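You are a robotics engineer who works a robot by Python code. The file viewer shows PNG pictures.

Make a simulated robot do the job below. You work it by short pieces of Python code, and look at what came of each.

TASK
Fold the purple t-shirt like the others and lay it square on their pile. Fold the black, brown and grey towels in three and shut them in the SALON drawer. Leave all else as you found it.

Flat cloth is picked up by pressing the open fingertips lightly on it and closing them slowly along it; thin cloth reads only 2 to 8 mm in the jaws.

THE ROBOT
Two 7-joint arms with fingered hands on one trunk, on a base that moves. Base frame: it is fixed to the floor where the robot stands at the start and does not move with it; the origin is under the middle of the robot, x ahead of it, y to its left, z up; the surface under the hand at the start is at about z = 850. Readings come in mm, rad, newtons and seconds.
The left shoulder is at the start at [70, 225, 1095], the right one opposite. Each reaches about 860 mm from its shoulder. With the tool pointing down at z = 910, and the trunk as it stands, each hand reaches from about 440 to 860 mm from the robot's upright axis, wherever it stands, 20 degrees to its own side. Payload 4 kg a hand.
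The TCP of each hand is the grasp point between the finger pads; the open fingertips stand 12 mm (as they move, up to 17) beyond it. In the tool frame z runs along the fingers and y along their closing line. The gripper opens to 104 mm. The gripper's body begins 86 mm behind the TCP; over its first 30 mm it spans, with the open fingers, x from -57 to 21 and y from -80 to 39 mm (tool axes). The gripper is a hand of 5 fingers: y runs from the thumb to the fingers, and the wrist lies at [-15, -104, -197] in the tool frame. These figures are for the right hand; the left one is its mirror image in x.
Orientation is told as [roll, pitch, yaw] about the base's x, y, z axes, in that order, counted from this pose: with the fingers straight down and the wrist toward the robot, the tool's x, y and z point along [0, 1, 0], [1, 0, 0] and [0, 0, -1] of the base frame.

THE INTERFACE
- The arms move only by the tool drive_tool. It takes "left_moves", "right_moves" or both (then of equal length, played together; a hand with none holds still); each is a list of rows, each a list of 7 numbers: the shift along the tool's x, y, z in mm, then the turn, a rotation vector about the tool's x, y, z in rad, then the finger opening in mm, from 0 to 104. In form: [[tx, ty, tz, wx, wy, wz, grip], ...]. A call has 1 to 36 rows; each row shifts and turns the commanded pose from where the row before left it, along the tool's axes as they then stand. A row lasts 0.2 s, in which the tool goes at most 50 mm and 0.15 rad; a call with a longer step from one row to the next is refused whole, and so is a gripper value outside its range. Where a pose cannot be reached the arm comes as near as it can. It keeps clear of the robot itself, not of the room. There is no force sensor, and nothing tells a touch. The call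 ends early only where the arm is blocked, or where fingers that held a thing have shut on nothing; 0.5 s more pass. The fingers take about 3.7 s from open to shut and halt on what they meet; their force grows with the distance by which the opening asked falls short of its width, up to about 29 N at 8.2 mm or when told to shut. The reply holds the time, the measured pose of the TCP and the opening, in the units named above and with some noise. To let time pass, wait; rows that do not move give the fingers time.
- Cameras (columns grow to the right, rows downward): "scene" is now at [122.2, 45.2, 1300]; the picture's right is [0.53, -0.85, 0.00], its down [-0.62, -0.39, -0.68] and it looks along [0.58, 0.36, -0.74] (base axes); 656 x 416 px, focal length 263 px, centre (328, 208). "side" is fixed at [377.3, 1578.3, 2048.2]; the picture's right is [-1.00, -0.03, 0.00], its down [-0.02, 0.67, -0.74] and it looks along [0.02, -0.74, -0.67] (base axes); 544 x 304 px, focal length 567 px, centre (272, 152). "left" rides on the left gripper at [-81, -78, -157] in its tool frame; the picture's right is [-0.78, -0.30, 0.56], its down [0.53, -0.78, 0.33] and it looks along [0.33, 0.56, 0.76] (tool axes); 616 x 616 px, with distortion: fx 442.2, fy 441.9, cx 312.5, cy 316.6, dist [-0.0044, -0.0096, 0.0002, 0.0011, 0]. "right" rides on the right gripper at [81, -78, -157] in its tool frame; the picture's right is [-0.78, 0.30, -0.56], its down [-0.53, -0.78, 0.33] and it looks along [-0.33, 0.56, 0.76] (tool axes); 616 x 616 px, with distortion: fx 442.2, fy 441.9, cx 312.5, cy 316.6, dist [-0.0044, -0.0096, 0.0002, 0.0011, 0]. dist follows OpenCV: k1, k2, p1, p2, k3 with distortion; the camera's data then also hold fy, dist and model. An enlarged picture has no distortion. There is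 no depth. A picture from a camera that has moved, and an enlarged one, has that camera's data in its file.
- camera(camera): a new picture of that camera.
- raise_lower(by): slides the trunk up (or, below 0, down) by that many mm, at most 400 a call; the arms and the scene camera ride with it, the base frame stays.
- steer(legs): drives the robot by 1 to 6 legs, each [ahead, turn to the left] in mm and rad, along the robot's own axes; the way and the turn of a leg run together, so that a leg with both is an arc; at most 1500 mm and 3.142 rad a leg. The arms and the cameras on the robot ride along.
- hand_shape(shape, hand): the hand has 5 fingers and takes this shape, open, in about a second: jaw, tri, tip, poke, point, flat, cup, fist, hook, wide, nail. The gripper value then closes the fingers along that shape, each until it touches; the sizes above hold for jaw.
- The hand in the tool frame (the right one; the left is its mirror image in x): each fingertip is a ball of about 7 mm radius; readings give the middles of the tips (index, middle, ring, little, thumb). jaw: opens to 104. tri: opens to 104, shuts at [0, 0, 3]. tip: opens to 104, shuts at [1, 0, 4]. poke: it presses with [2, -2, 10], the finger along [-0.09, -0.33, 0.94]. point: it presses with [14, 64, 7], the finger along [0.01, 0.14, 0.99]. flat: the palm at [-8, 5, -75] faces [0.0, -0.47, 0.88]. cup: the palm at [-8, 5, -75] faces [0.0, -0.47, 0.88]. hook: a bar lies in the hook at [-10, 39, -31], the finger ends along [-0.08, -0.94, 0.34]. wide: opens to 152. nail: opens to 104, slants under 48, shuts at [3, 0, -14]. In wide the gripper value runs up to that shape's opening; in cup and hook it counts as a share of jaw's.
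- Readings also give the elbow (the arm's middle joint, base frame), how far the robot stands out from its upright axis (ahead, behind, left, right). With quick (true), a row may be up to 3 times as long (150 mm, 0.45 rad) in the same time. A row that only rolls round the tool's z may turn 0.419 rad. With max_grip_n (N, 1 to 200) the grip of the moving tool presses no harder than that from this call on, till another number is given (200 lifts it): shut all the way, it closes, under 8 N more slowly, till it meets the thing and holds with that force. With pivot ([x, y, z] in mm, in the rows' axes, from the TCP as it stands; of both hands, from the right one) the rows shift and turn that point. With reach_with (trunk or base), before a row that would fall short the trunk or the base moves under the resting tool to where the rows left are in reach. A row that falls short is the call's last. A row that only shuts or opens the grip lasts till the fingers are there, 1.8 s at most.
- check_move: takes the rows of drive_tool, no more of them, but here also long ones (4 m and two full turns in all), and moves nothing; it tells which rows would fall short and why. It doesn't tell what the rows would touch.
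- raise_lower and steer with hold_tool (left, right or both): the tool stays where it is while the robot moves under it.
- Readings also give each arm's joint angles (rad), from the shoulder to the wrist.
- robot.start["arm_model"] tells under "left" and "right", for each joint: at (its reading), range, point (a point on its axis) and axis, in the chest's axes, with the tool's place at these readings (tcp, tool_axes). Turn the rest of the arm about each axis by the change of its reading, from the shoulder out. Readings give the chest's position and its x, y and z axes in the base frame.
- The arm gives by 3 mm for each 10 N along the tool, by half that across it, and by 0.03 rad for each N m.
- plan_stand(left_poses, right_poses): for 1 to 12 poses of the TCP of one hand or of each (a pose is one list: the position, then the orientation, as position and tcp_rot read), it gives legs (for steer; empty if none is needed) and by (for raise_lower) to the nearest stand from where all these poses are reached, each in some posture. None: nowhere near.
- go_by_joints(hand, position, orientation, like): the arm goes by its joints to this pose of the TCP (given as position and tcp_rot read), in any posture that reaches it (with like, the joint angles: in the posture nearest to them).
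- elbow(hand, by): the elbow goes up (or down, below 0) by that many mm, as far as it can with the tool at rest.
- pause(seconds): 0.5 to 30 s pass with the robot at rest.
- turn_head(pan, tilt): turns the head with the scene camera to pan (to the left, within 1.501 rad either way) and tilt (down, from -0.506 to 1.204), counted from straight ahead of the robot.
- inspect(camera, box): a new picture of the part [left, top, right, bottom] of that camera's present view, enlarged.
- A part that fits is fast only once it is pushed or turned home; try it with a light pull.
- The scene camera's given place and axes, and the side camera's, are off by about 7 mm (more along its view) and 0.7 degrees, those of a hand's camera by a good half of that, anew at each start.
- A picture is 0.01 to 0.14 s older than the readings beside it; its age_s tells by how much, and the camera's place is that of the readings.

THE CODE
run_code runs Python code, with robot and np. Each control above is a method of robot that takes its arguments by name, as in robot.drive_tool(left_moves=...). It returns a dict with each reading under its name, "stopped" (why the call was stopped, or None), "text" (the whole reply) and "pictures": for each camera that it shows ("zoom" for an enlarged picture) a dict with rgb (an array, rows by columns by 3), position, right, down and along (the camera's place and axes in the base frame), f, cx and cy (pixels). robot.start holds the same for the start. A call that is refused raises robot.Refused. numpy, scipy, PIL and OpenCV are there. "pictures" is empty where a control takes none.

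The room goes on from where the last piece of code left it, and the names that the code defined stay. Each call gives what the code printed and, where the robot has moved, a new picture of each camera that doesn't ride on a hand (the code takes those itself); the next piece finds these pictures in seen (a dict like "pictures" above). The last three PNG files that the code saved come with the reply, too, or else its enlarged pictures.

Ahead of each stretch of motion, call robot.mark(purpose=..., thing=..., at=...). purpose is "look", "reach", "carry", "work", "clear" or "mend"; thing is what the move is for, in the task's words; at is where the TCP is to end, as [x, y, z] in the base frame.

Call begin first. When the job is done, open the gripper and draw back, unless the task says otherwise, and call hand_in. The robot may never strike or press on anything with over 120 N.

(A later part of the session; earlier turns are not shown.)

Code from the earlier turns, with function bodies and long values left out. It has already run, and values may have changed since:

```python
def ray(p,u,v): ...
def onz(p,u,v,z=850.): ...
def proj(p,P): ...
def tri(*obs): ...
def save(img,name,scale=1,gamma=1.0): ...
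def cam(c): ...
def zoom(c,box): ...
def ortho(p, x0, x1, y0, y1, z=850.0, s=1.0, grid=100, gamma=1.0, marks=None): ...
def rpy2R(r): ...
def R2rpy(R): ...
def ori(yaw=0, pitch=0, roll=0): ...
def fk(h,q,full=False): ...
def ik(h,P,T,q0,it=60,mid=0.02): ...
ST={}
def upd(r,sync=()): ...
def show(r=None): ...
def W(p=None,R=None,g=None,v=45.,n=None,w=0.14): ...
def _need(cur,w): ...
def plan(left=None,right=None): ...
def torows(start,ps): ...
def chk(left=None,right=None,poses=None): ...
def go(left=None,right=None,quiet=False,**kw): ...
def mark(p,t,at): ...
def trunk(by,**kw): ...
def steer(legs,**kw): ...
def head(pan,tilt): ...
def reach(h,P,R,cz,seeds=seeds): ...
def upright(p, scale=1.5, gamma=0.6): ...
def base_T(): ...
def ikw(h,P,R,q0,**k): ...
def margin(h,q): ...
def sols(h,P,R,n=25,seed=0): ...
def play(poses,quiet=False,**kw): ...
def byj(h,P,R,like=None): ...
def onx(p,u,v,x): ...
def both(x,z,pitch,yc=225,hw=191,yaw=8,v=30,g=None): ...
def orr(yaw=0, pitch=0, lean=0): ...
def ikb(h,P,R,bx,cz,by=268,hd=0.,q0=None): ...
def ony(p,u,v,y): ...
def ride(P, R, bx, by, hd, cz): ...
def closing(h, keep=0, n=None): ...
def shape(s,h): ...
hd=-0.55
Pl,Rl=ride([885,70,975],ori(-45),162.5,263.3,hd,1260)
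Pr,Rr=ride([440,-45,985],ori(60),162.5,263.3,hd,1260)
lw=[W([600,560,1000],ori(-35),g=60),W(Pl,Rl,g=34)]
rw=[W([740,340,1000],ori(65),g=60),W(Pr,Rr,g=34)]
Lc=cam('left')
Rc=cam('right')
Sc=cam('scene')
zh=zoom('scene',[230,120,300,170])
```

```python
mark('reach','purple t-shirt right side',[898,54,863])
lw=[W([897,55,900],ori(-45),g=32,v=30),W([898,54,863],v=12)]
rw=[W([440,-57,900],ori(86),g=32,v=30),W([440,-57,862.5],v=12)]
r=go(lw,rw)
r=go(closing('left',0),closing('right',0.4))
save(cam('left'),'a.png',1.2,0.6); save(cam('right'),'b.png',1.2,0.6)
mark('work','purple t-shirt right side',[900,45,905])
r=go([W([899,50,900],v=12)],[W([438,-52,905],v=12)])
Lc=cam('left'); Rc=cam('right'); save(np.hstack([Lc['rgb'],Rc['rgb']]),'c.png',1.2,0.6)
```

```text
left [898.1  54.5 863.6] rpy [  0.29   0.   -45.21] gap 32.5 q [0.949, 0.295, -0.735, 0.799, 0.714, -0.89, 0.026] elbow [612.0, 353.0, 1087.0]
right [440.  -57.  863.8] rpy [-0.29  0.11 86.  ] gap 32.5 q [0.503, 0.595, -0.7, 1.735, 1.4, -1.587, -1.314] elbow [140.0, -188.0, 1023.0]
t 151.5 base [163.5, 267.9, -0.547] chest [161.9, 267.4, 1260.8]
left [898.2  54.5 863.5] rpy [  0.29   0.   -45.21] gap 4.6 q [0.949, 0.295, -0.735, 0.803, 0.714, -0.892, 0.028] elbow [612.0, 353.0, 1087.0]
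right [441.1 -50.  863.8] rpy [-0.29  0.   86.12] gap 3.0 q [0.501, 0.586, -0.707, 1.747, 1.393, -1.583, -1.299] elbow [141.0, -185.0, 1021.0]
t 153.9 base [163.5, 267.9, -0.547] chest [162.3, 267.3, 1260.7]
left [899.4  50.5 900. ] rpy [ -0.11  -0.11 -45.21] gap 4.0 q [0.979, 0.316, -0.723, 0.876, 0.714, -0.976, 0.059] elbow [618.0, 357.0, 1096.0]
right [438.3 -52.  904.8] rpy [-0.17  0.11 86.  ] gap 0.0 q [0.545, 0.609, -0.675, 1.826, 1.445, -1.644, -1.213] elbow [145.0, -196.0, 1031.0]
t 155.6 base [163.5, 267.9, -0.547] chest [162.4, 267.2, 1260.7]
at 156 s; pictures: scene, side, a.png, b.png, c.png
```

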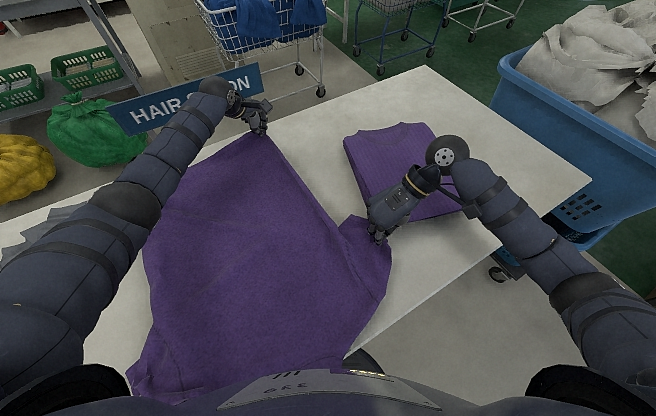

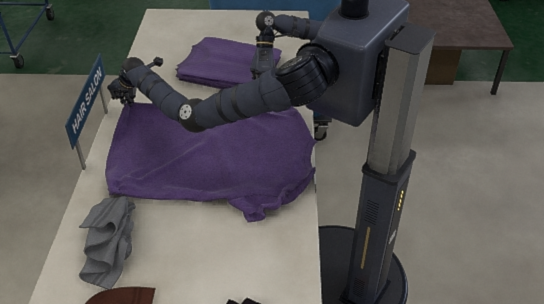

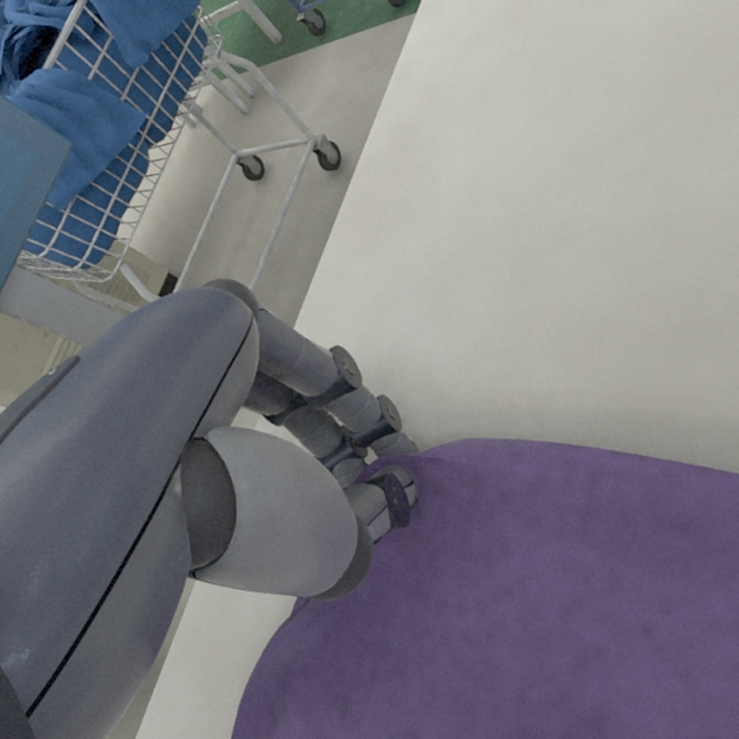

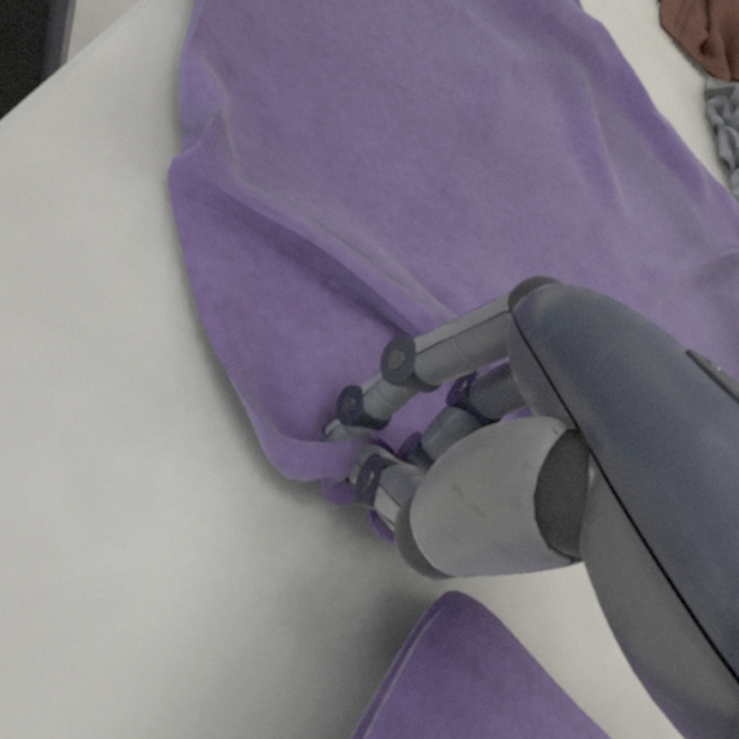

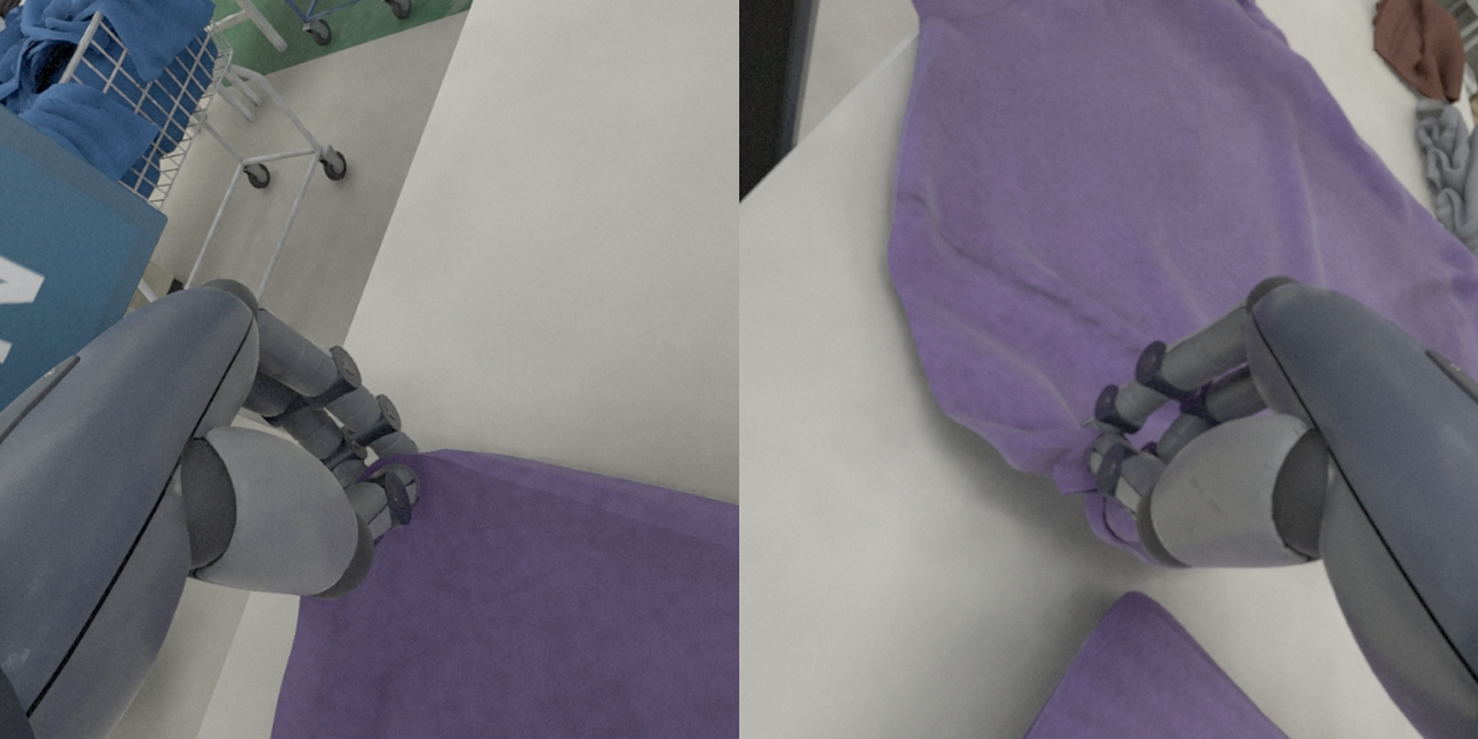

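```python
mark('work','purple t-shirt right side',[903,-15,910])
lw=[W([903,-15,910],ori(-48,15),v=14)]; rw=[W([432,-112,935],ori(84,5),v=14)]
chk(lw,rw)
r=go(lw,rw)
za=zoom('side',[80,70,340,230]); save(za,'a.png',2.4,0.6)
Sc=cam('scene'); save(ortho(Sc,230,1000,-200,600,z=856,s=1.3,grid=50,gamma=0.6),'b.png')
```

```text
check 5 rows: every row is in reach
left fingertips at the last pose, as now bent (base frame): [[907.0, -28.0, 909.0], [913.0, -10.0, 910.0], [907.0, 18.0, 973.0], [914.0, 28.0, 977.0], [901.0, -15.0, 910.0]]
right fingertips at the last pose, as now bent (base frame): [[424.0, -95.0, 930.0], [441.0, -120.0, 938.0], [456.0, -124.0, 999.0], [467.0, -127.0, 1004.0], [428.0, -104.0, 938.0]]
left [902.6 -14.6 909.5] rpy [  0.   -15.13 -48.01] gap 3.9 q [0.935, 0.246, -0.709, 0.869, 0.635, -0.686, 0.066] elbow [604.0, 340.0, 1081.0]
right [ 431.8 -111.8  934.7] rpy [-0.17 -4.93 84.  ] gap 0.0 q [0.576, 0.695, -0.56, 1.717, 1.616, -1.707, -1.318] elbow [132.0, -216.0, 1051.0]
t 157.2 base [163.5, 267.9, -0.547] chest [162.3, 266.8, 1260.7]
at 158 s; pictures: scene, side, a.png, b.png
```

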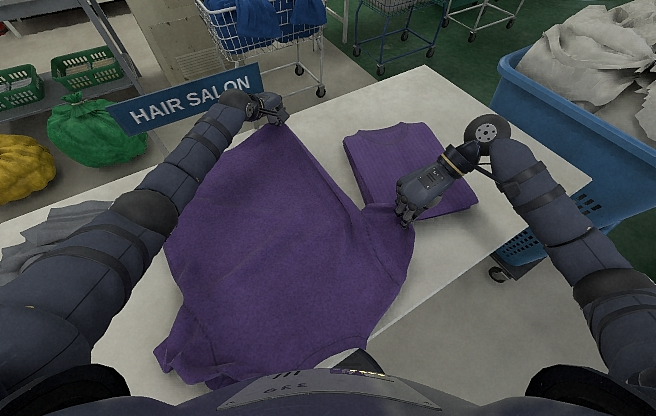

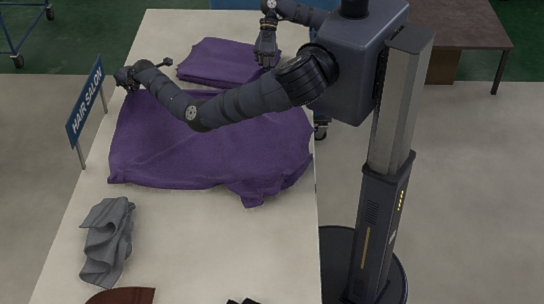

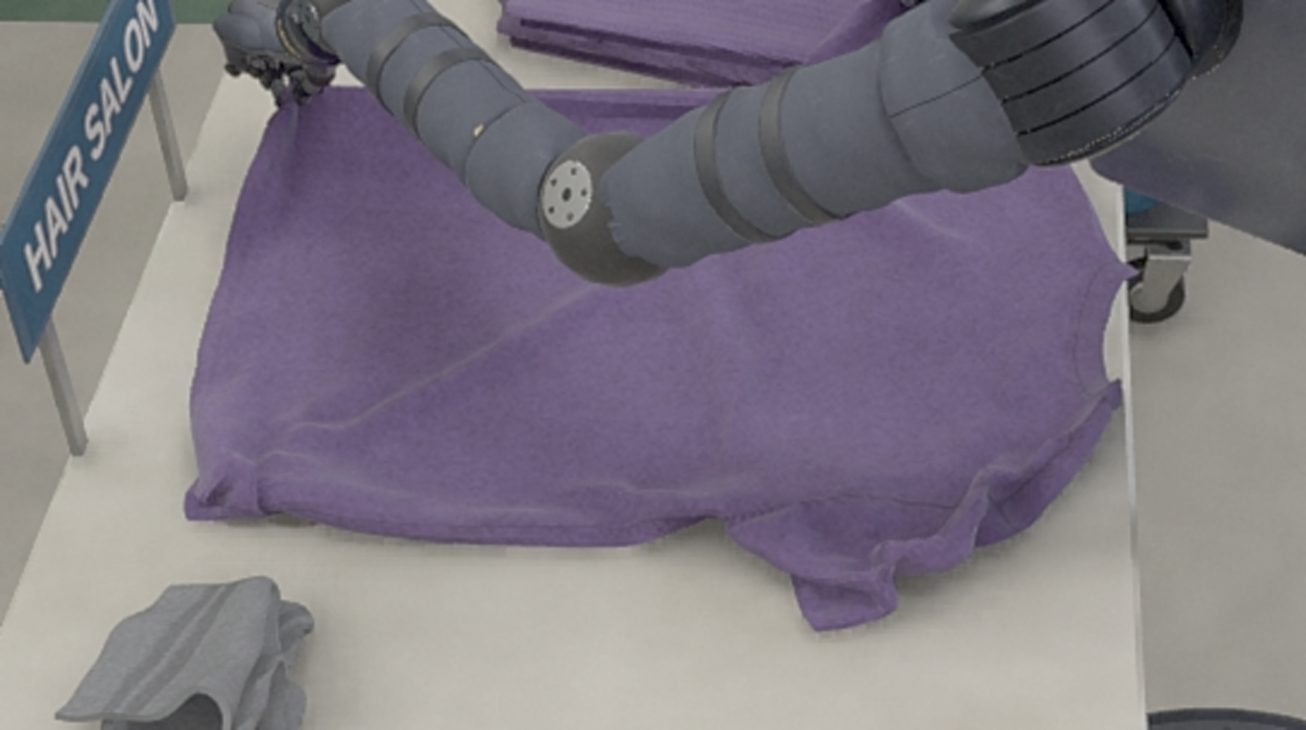

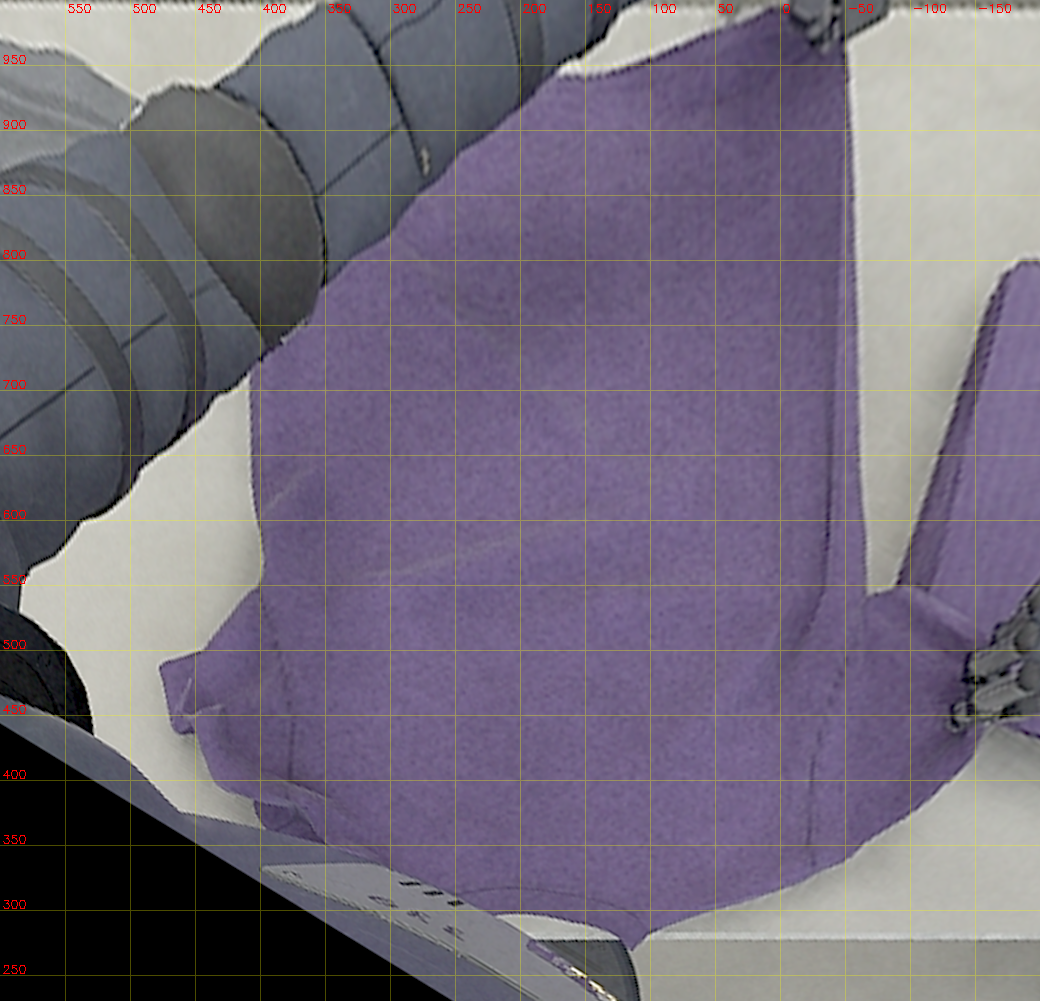

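```python
def arcpts(x0,x1,yf,r,sgn,angs,z0=866,hs=0.95):
    # sgn=-1: flap starts on the -y side
    return [np.array([x0+(x1-x0)*a/180,yf+sgn*r*np.cos(np.radians(a)),z0+hs*r*np.sin(np.radians(a))]) for a in angs]
angs=[45,70,95,120,140,155]
pl=arcpts(903,903,48,72,-1,angs); pr=arcpts(432,434,48,168,-1,angs)
pl[0]=np.array([903,-5,920.])
lw=[W(p,ori(-48,15-15*a/180),v=25) for p,a in zip(pl,angs)]
rw=[W(p,ori(80-15*a/180,8-20*a/180),v=28) for p,a in zip(pr,angs)]
print(pl,pr)
chk(lw,rw)
```

```text
[array([903.,  -5., 920.]), array([903.  ,  23.37, 930.27]), array([903.  ,  54.28, 934.14]), array([903.  ,  84.  , 925.24]), array([903.  , 103.16, 909.97]), array([903.  , 113.25, 894.91])] [array([432.5 , -70.79, 978.85]), array([ 432.78,   -9.46, 1015.97]), array([ 433.06,   62.64, 1024.99]), array([ 433.33,  132.  , 1004.22]), array([433.56, 176.7 , 968.59]), array([433.72, 200.26, 933.45])]
check 17 rows: every row is in reach
left fingertips at the last pose, as now bent (base frame): [[907.0, 100.0, 891.0], [913.0, 118.0, 894.0], [917.0, 136.0, 961.0], [925.0, 144.0, 966.0], [901.0, 113.0, 896.0]]
right fingertips at the last pose, as now bent (base frame): [[430.0, 217.0, 925.0], [440.0, 191.0, 938.0], [459.0, 197.0, 998.0], [470.0, 191.0, 1003.0], [432.0, 209.0, 934.0]]
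at 158 s; pictures: scene, side
```

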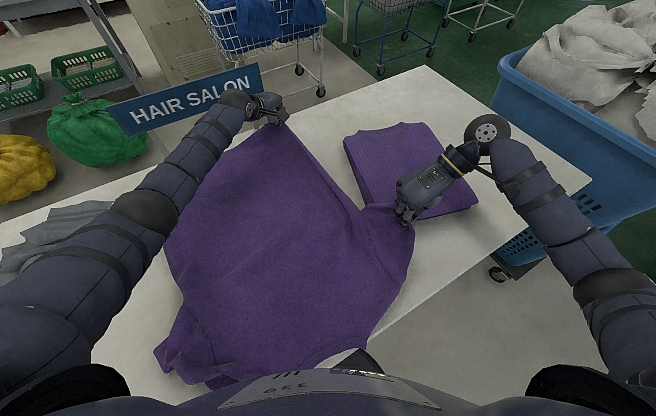

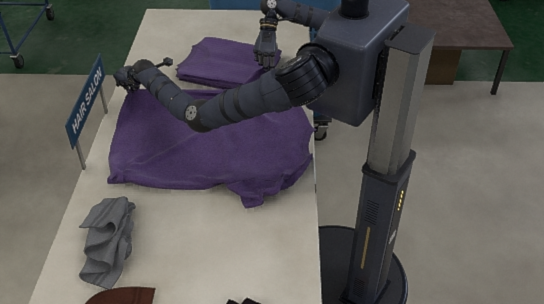

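```python
mark('work','purple t-shirt right side',[903,113,880])
r=go(lw[:5],rw[:5])
za=zoom('side',[80,70,340,230]); save(za,'a.png',2.4,0.6)
Sc=cam('scene'); save(ortho(Sc,230,1000,-200,600,z=860,s=1.3,grid=50,gamma=0.6),'b.png')
Lc=cam('left'); Rc=cam('right'); save(np.hstack([Lc['rgb'],Rc['rgb']]),'c.png',1.2,0.6)
```

```text
left [903.6 103.  909.9] rpy [ -0.11  -3.5  -48.3 ] gap 3.9 q [0.883, 0.489, -0.689, 1.091, 0.819, -0.963, -0.007] elbow [619.0, 420.0, 1083.0]
right [433.8 177.1 968.4] rpy [ 0.17  7.51 68.58] gap 0.0 q [0.728, 0.215, -1.127, 2.182, 1.0, -1.627, -0.141] elbow [268.0, -123.0, 1022.0]
t 161.0 base [163.5, 267.9, -0.547] chest [162.7, 267.2, 1260.1]
at 162 s; pictures: scene, side, a.png, b.png, c.png
```

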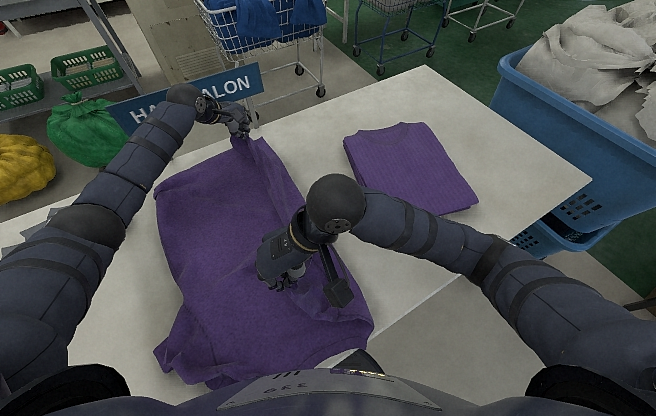

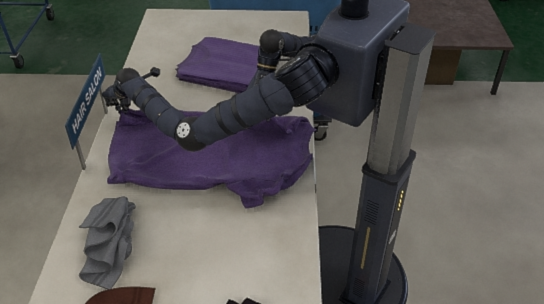

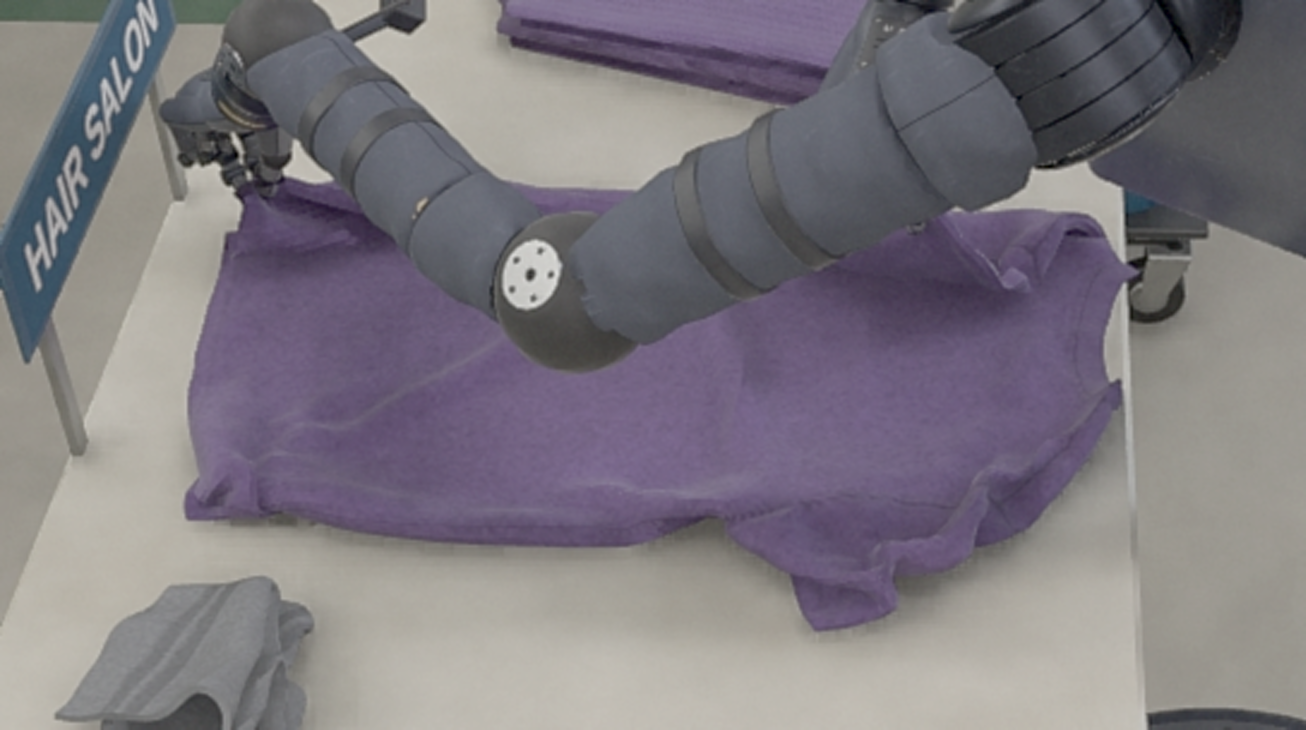

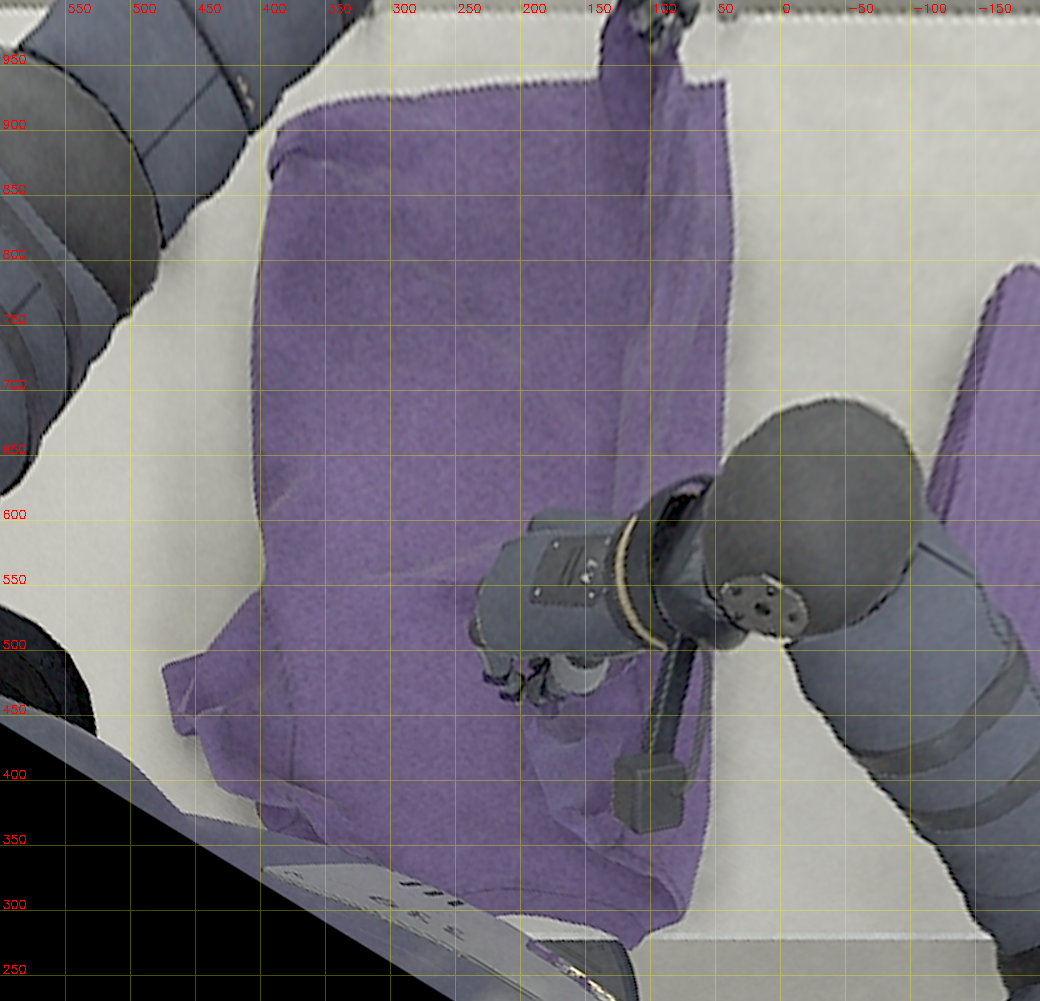

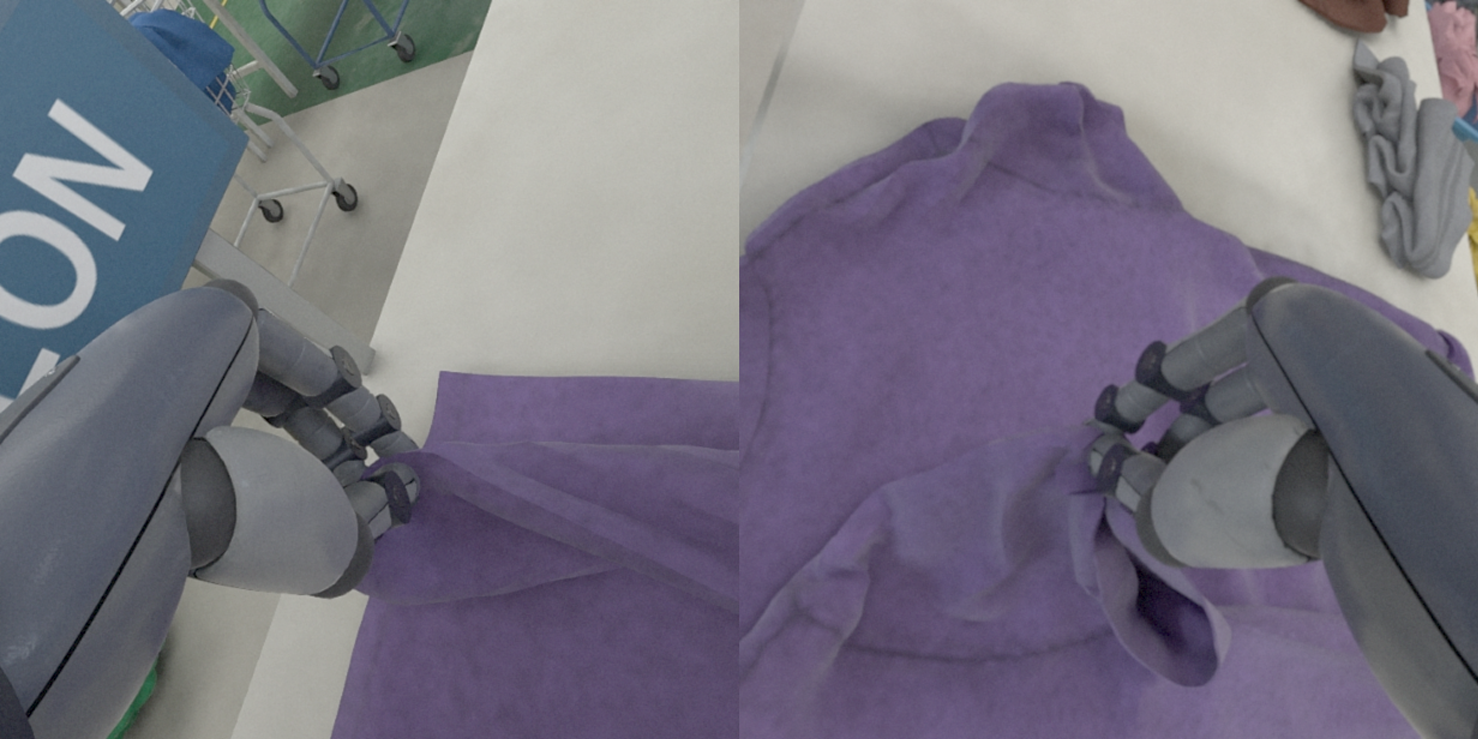

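```python
lw2=[W([905,132,898],ori(-50,0),v=15),W([907,152,878],ori(-52,0),v=12)]
rw2=[W([432,200,925],ori(68,-10),v=18),W([432,214,882],ori(68,-10),v=14)]
r=go(lw2,rw2)
za=zoom('side',[80,70,340,230]); save(za,'a.png',2.4,0.6)
Sc=cam('scene'); save(ortho(Sc,230,1000,-200,600,z=860,s=1.3,grid=50,gamma=0.6),'b.png')
Lc=cam('left'); Rc=cam('right'); save(np.hstack([Lc['rgb'],Rc['rgb']]),'c.png',1.2,0.6)
```

```text
left [907.1 152.3 877.6] rpy [  0.11   0.   -52.02] gap 3.9 q [0.841, 0.548, -0.67, 1.038, 0.946, -0.963, -0.201] elbow [616.0, 443.0, 1080.0]
right [431.6 214.5 881.3] rpy [-0.11 10.2  68.18] gap 0.0 q [0.621, 0.175, -1.319, 2.03, 0.778, -1.482, -0.175] elbow [251.0, -96.0, 996.0]
t 163.9 base [163.5, 267.9, -0.547] chest [162.4, 267.3, 1260.2]
at 164 s; pictures: scene, side, a.png, b.png, c.png
```

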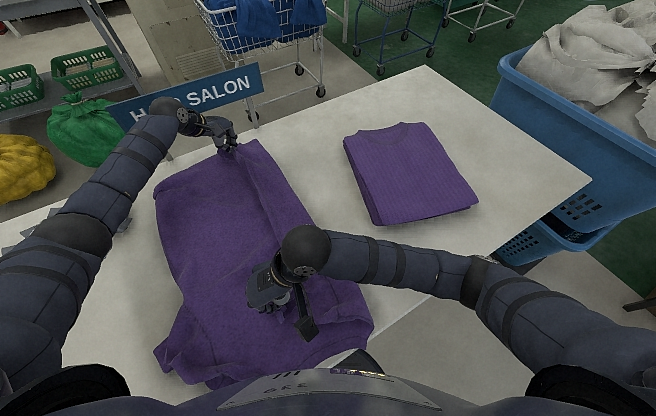

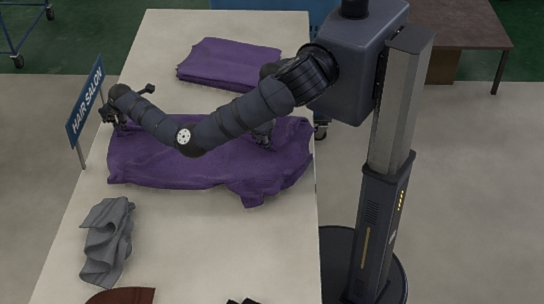

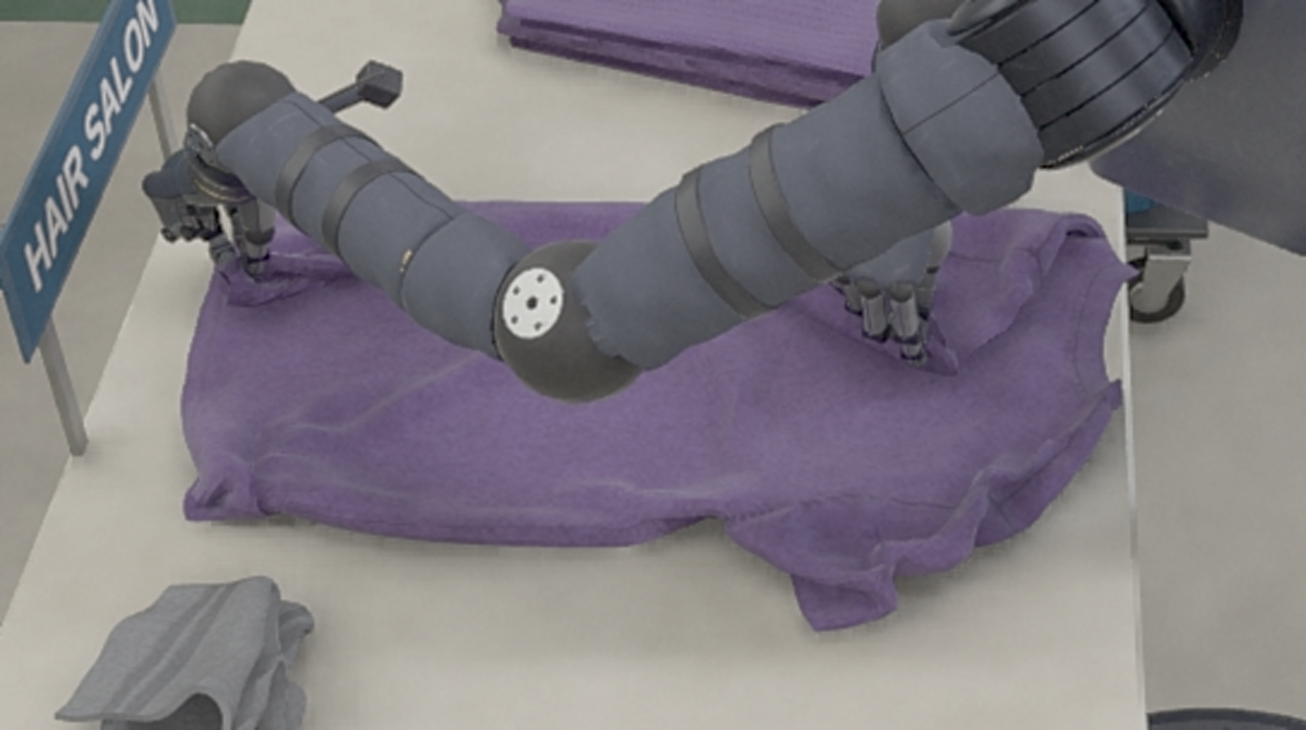

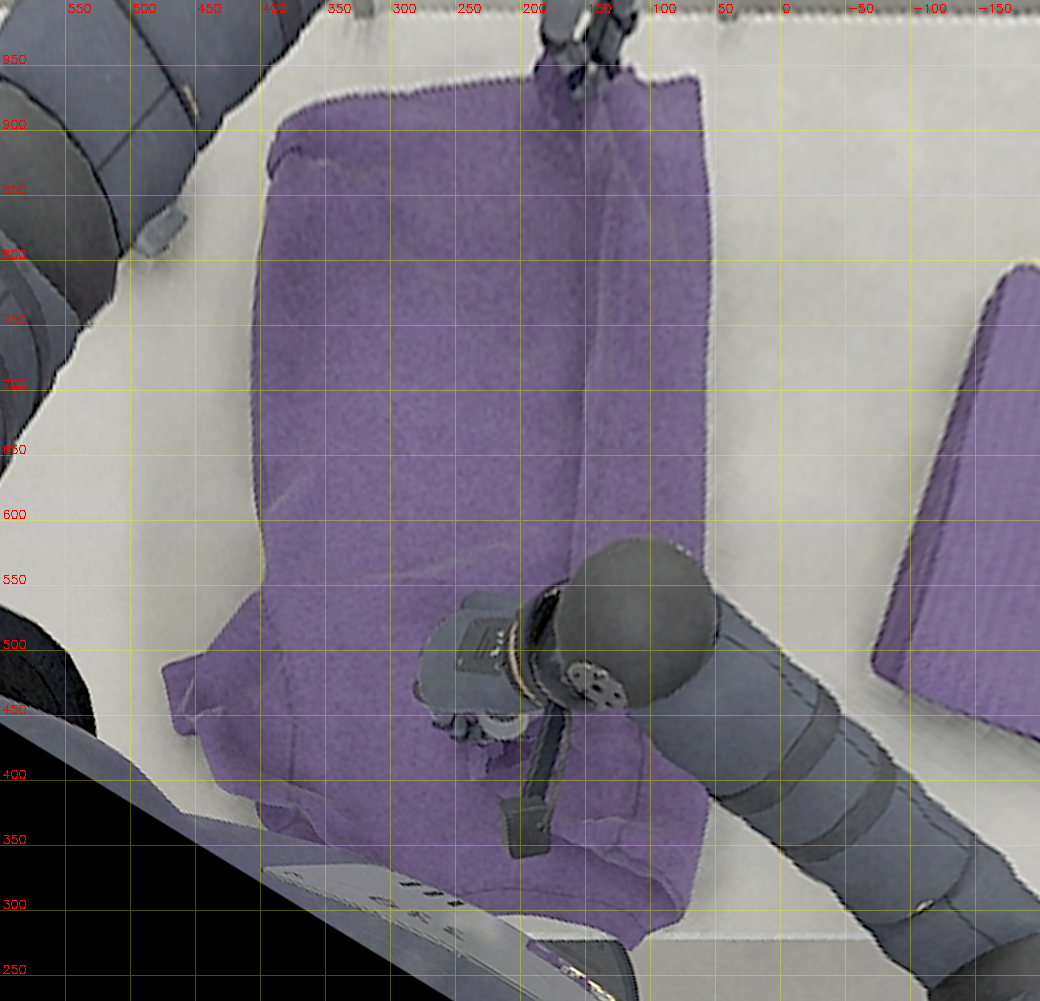

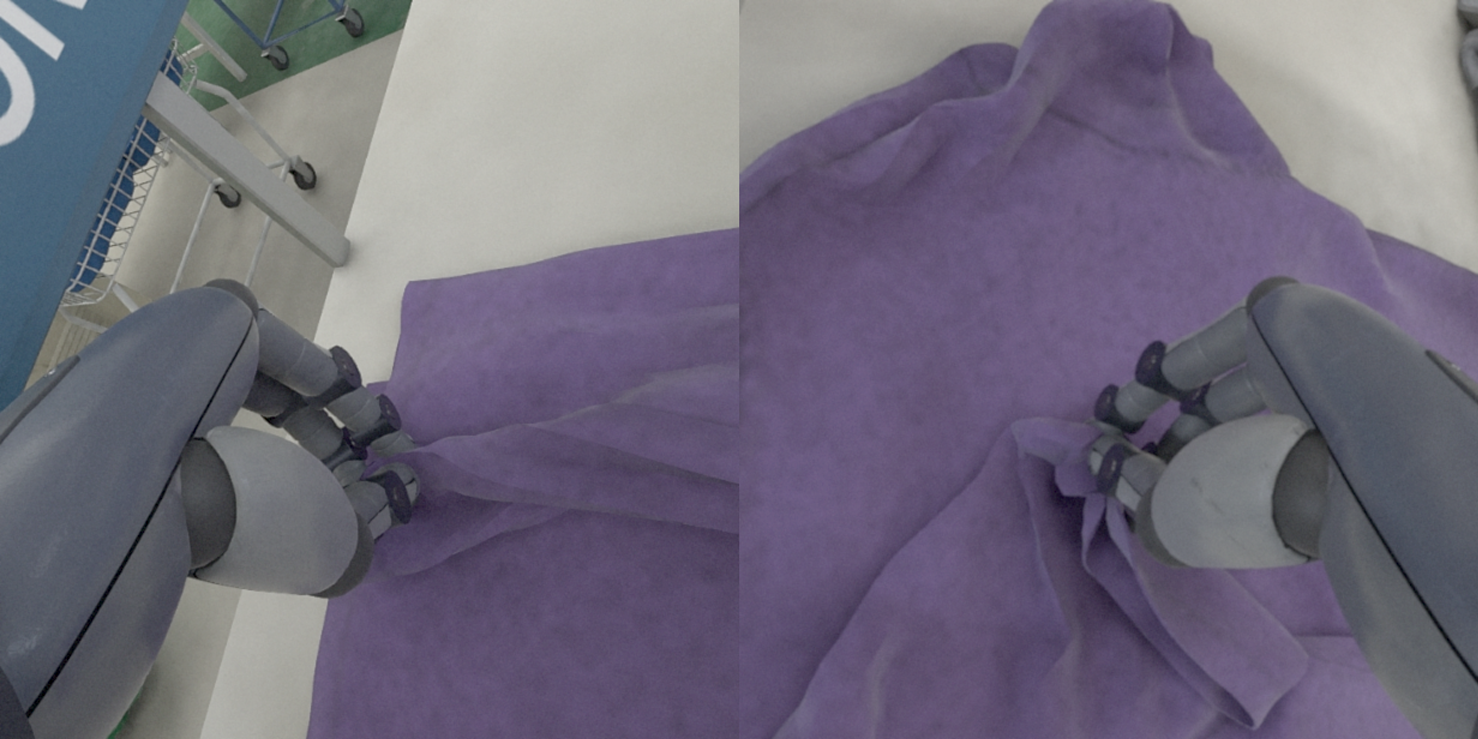

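```python
mark('clear','purple t-shirt right side',[880,165,950])
r=go([W(g=26,n=1),W([905,162,905],g=32,v=14),W([870,190,975],g=34)],[W(g=26,n=1),W([432,228,912],g=32,v=14),W([470,200,985],ori(50,0),g=34)],quiet=True)
za=zoom('side',[80,70,340,230]); save(za,'a.png',2.4,0.6)
hd=0.25
Pl,Rl=ride([460,470,965],ori(-80),163,267,hd,1260); Pr,Rr=ride([850,375,960],ori(45),163,267,hd,1260)
print(Pl,Pr)
lw=[W([700,230,1010],ori(-85,0)),W(Pl,Rl,g=34)]; rw=[W([560,20,1010],ori(30)),W(Pr,Rr,g=34)]
c=chk(lw,rw)
Sc=cam('scene'); save(ortho(Sc,230,1000,-200,600,z=860,s=1.3,grid=50,gamma=0.6),'b.png')
```

```text
[516.26 197.33 965.  ] [ 720.86 -148.01  960.  ]
check 11 rows: every row is in reach
left fingertips at the last pose, as now bent (base frame): [[495.0, 183.0, 961.0], [510.0, 173.0, 961.0], [541.0, 189.0, 1021.0], [551.0, 182.0, 1027.0], [531.0, 218.0, 962.0]]
right fingertips at the last pose, as now bent (base frame): [[745.0, -139.0, 957.0], [745.0, -157.0, 957.0], [714.0, -173.0, 1016.0], [713.0, -183.0, 1023.0], [697.0, -147.0, 958.0]]
at 166 s; pictures: scene, side, a.png, b.png
```

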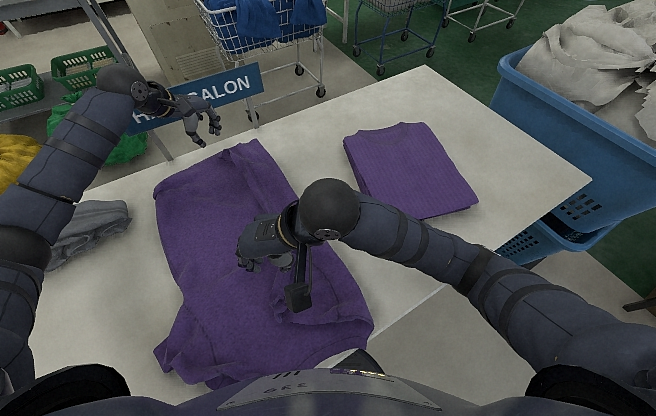

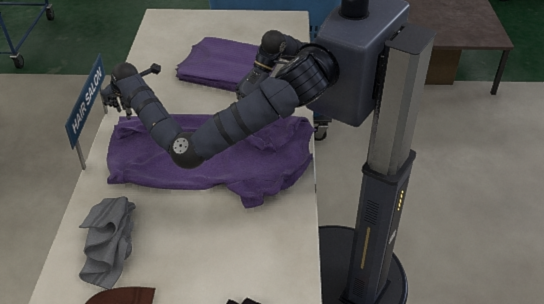

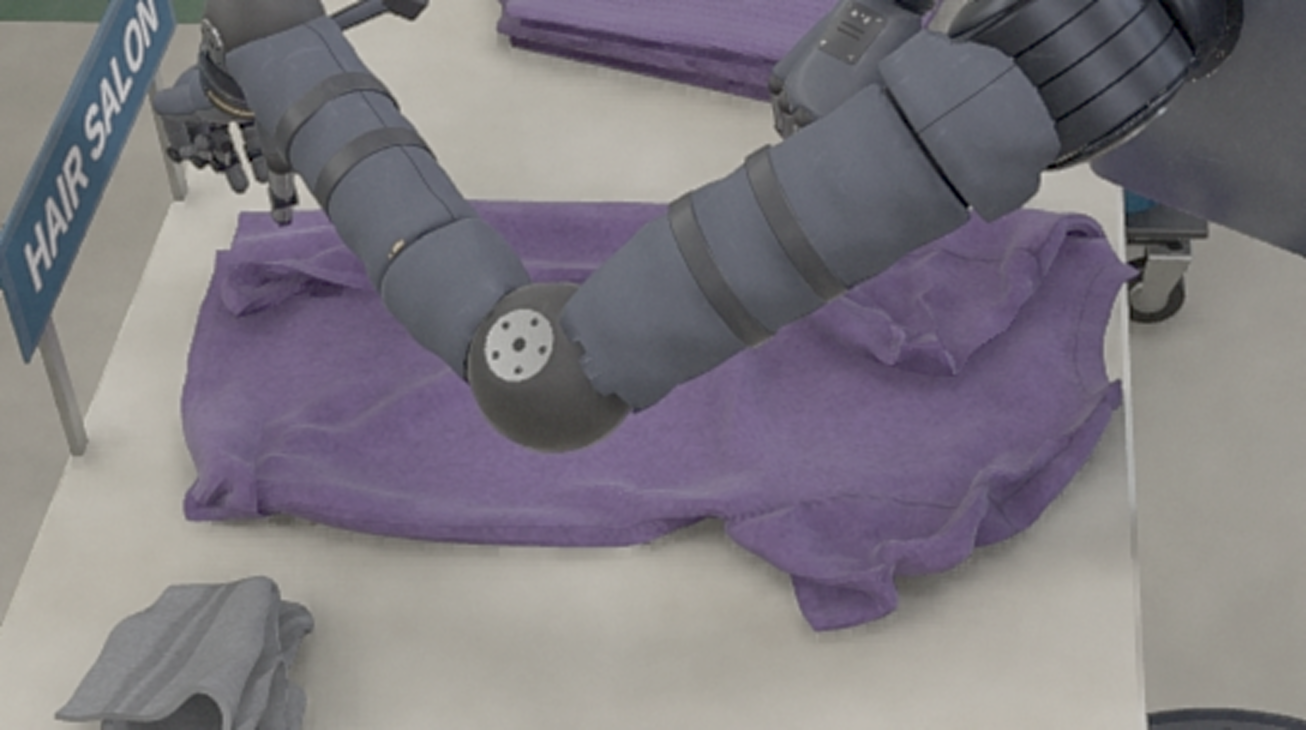

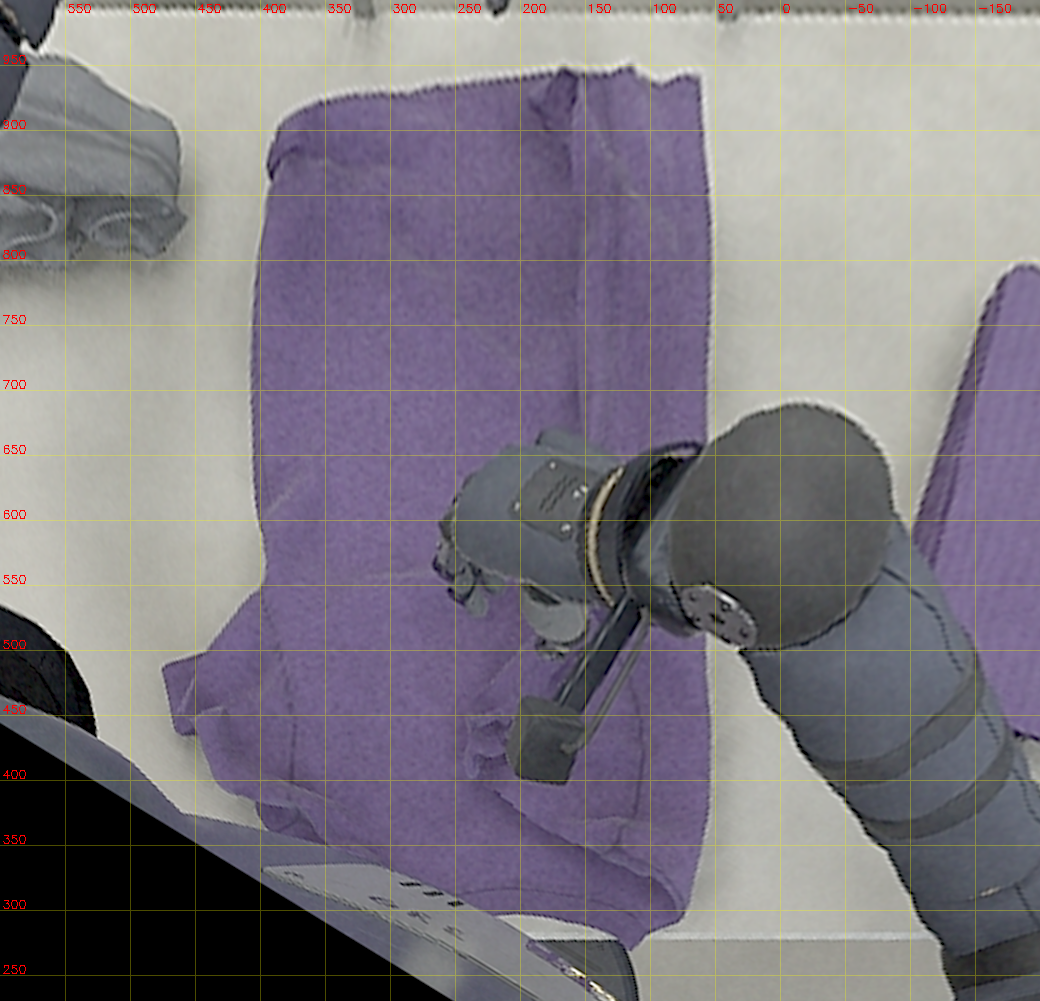

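```python
mark('reach','purple t-shirt left side',[850,375,960])
r=go(lw,rw,quiet=True)
r=steer([[0,hd-ST['robot x, y, heading'][2]]])
Lc=cam('left'); Rc=cam('right'); Sc=cam('scene')
save(np.hstack([Lc['rgb'],Rc['rgb']]),'a.png',1.3,0.6)
zz=zoom('side',[100,160,150,195]); save(zz,'b.png',2,0.6)
zs=zoom('scene',[250,230,370,380]); save(zs,'c.png',2,0.6)
```

```text
left [461.9 469.4 964.3] rpy [  0.     0.11 -80.39] gap 34.4 q [0.527, 0.901, -0.726, 2.267, 1.438, -1.33, -0.609] elbow [234.0, 774.0, 1082.0]
right [850.5 372.  960.2] rpy [-0.29  0.   44.58] gap 32.4 q [0.963, 0.192, -0.709, 1.152, 0.681, -1.206, 0.016] elbow [565.0, 83.0, 1087.0]
t 171.9 base [163.2, 268.2, 0.245] chest [162.8, 266.5, 1260.3]
at 172 s; pictures: scene, side, a.png, b.png, c.png
```

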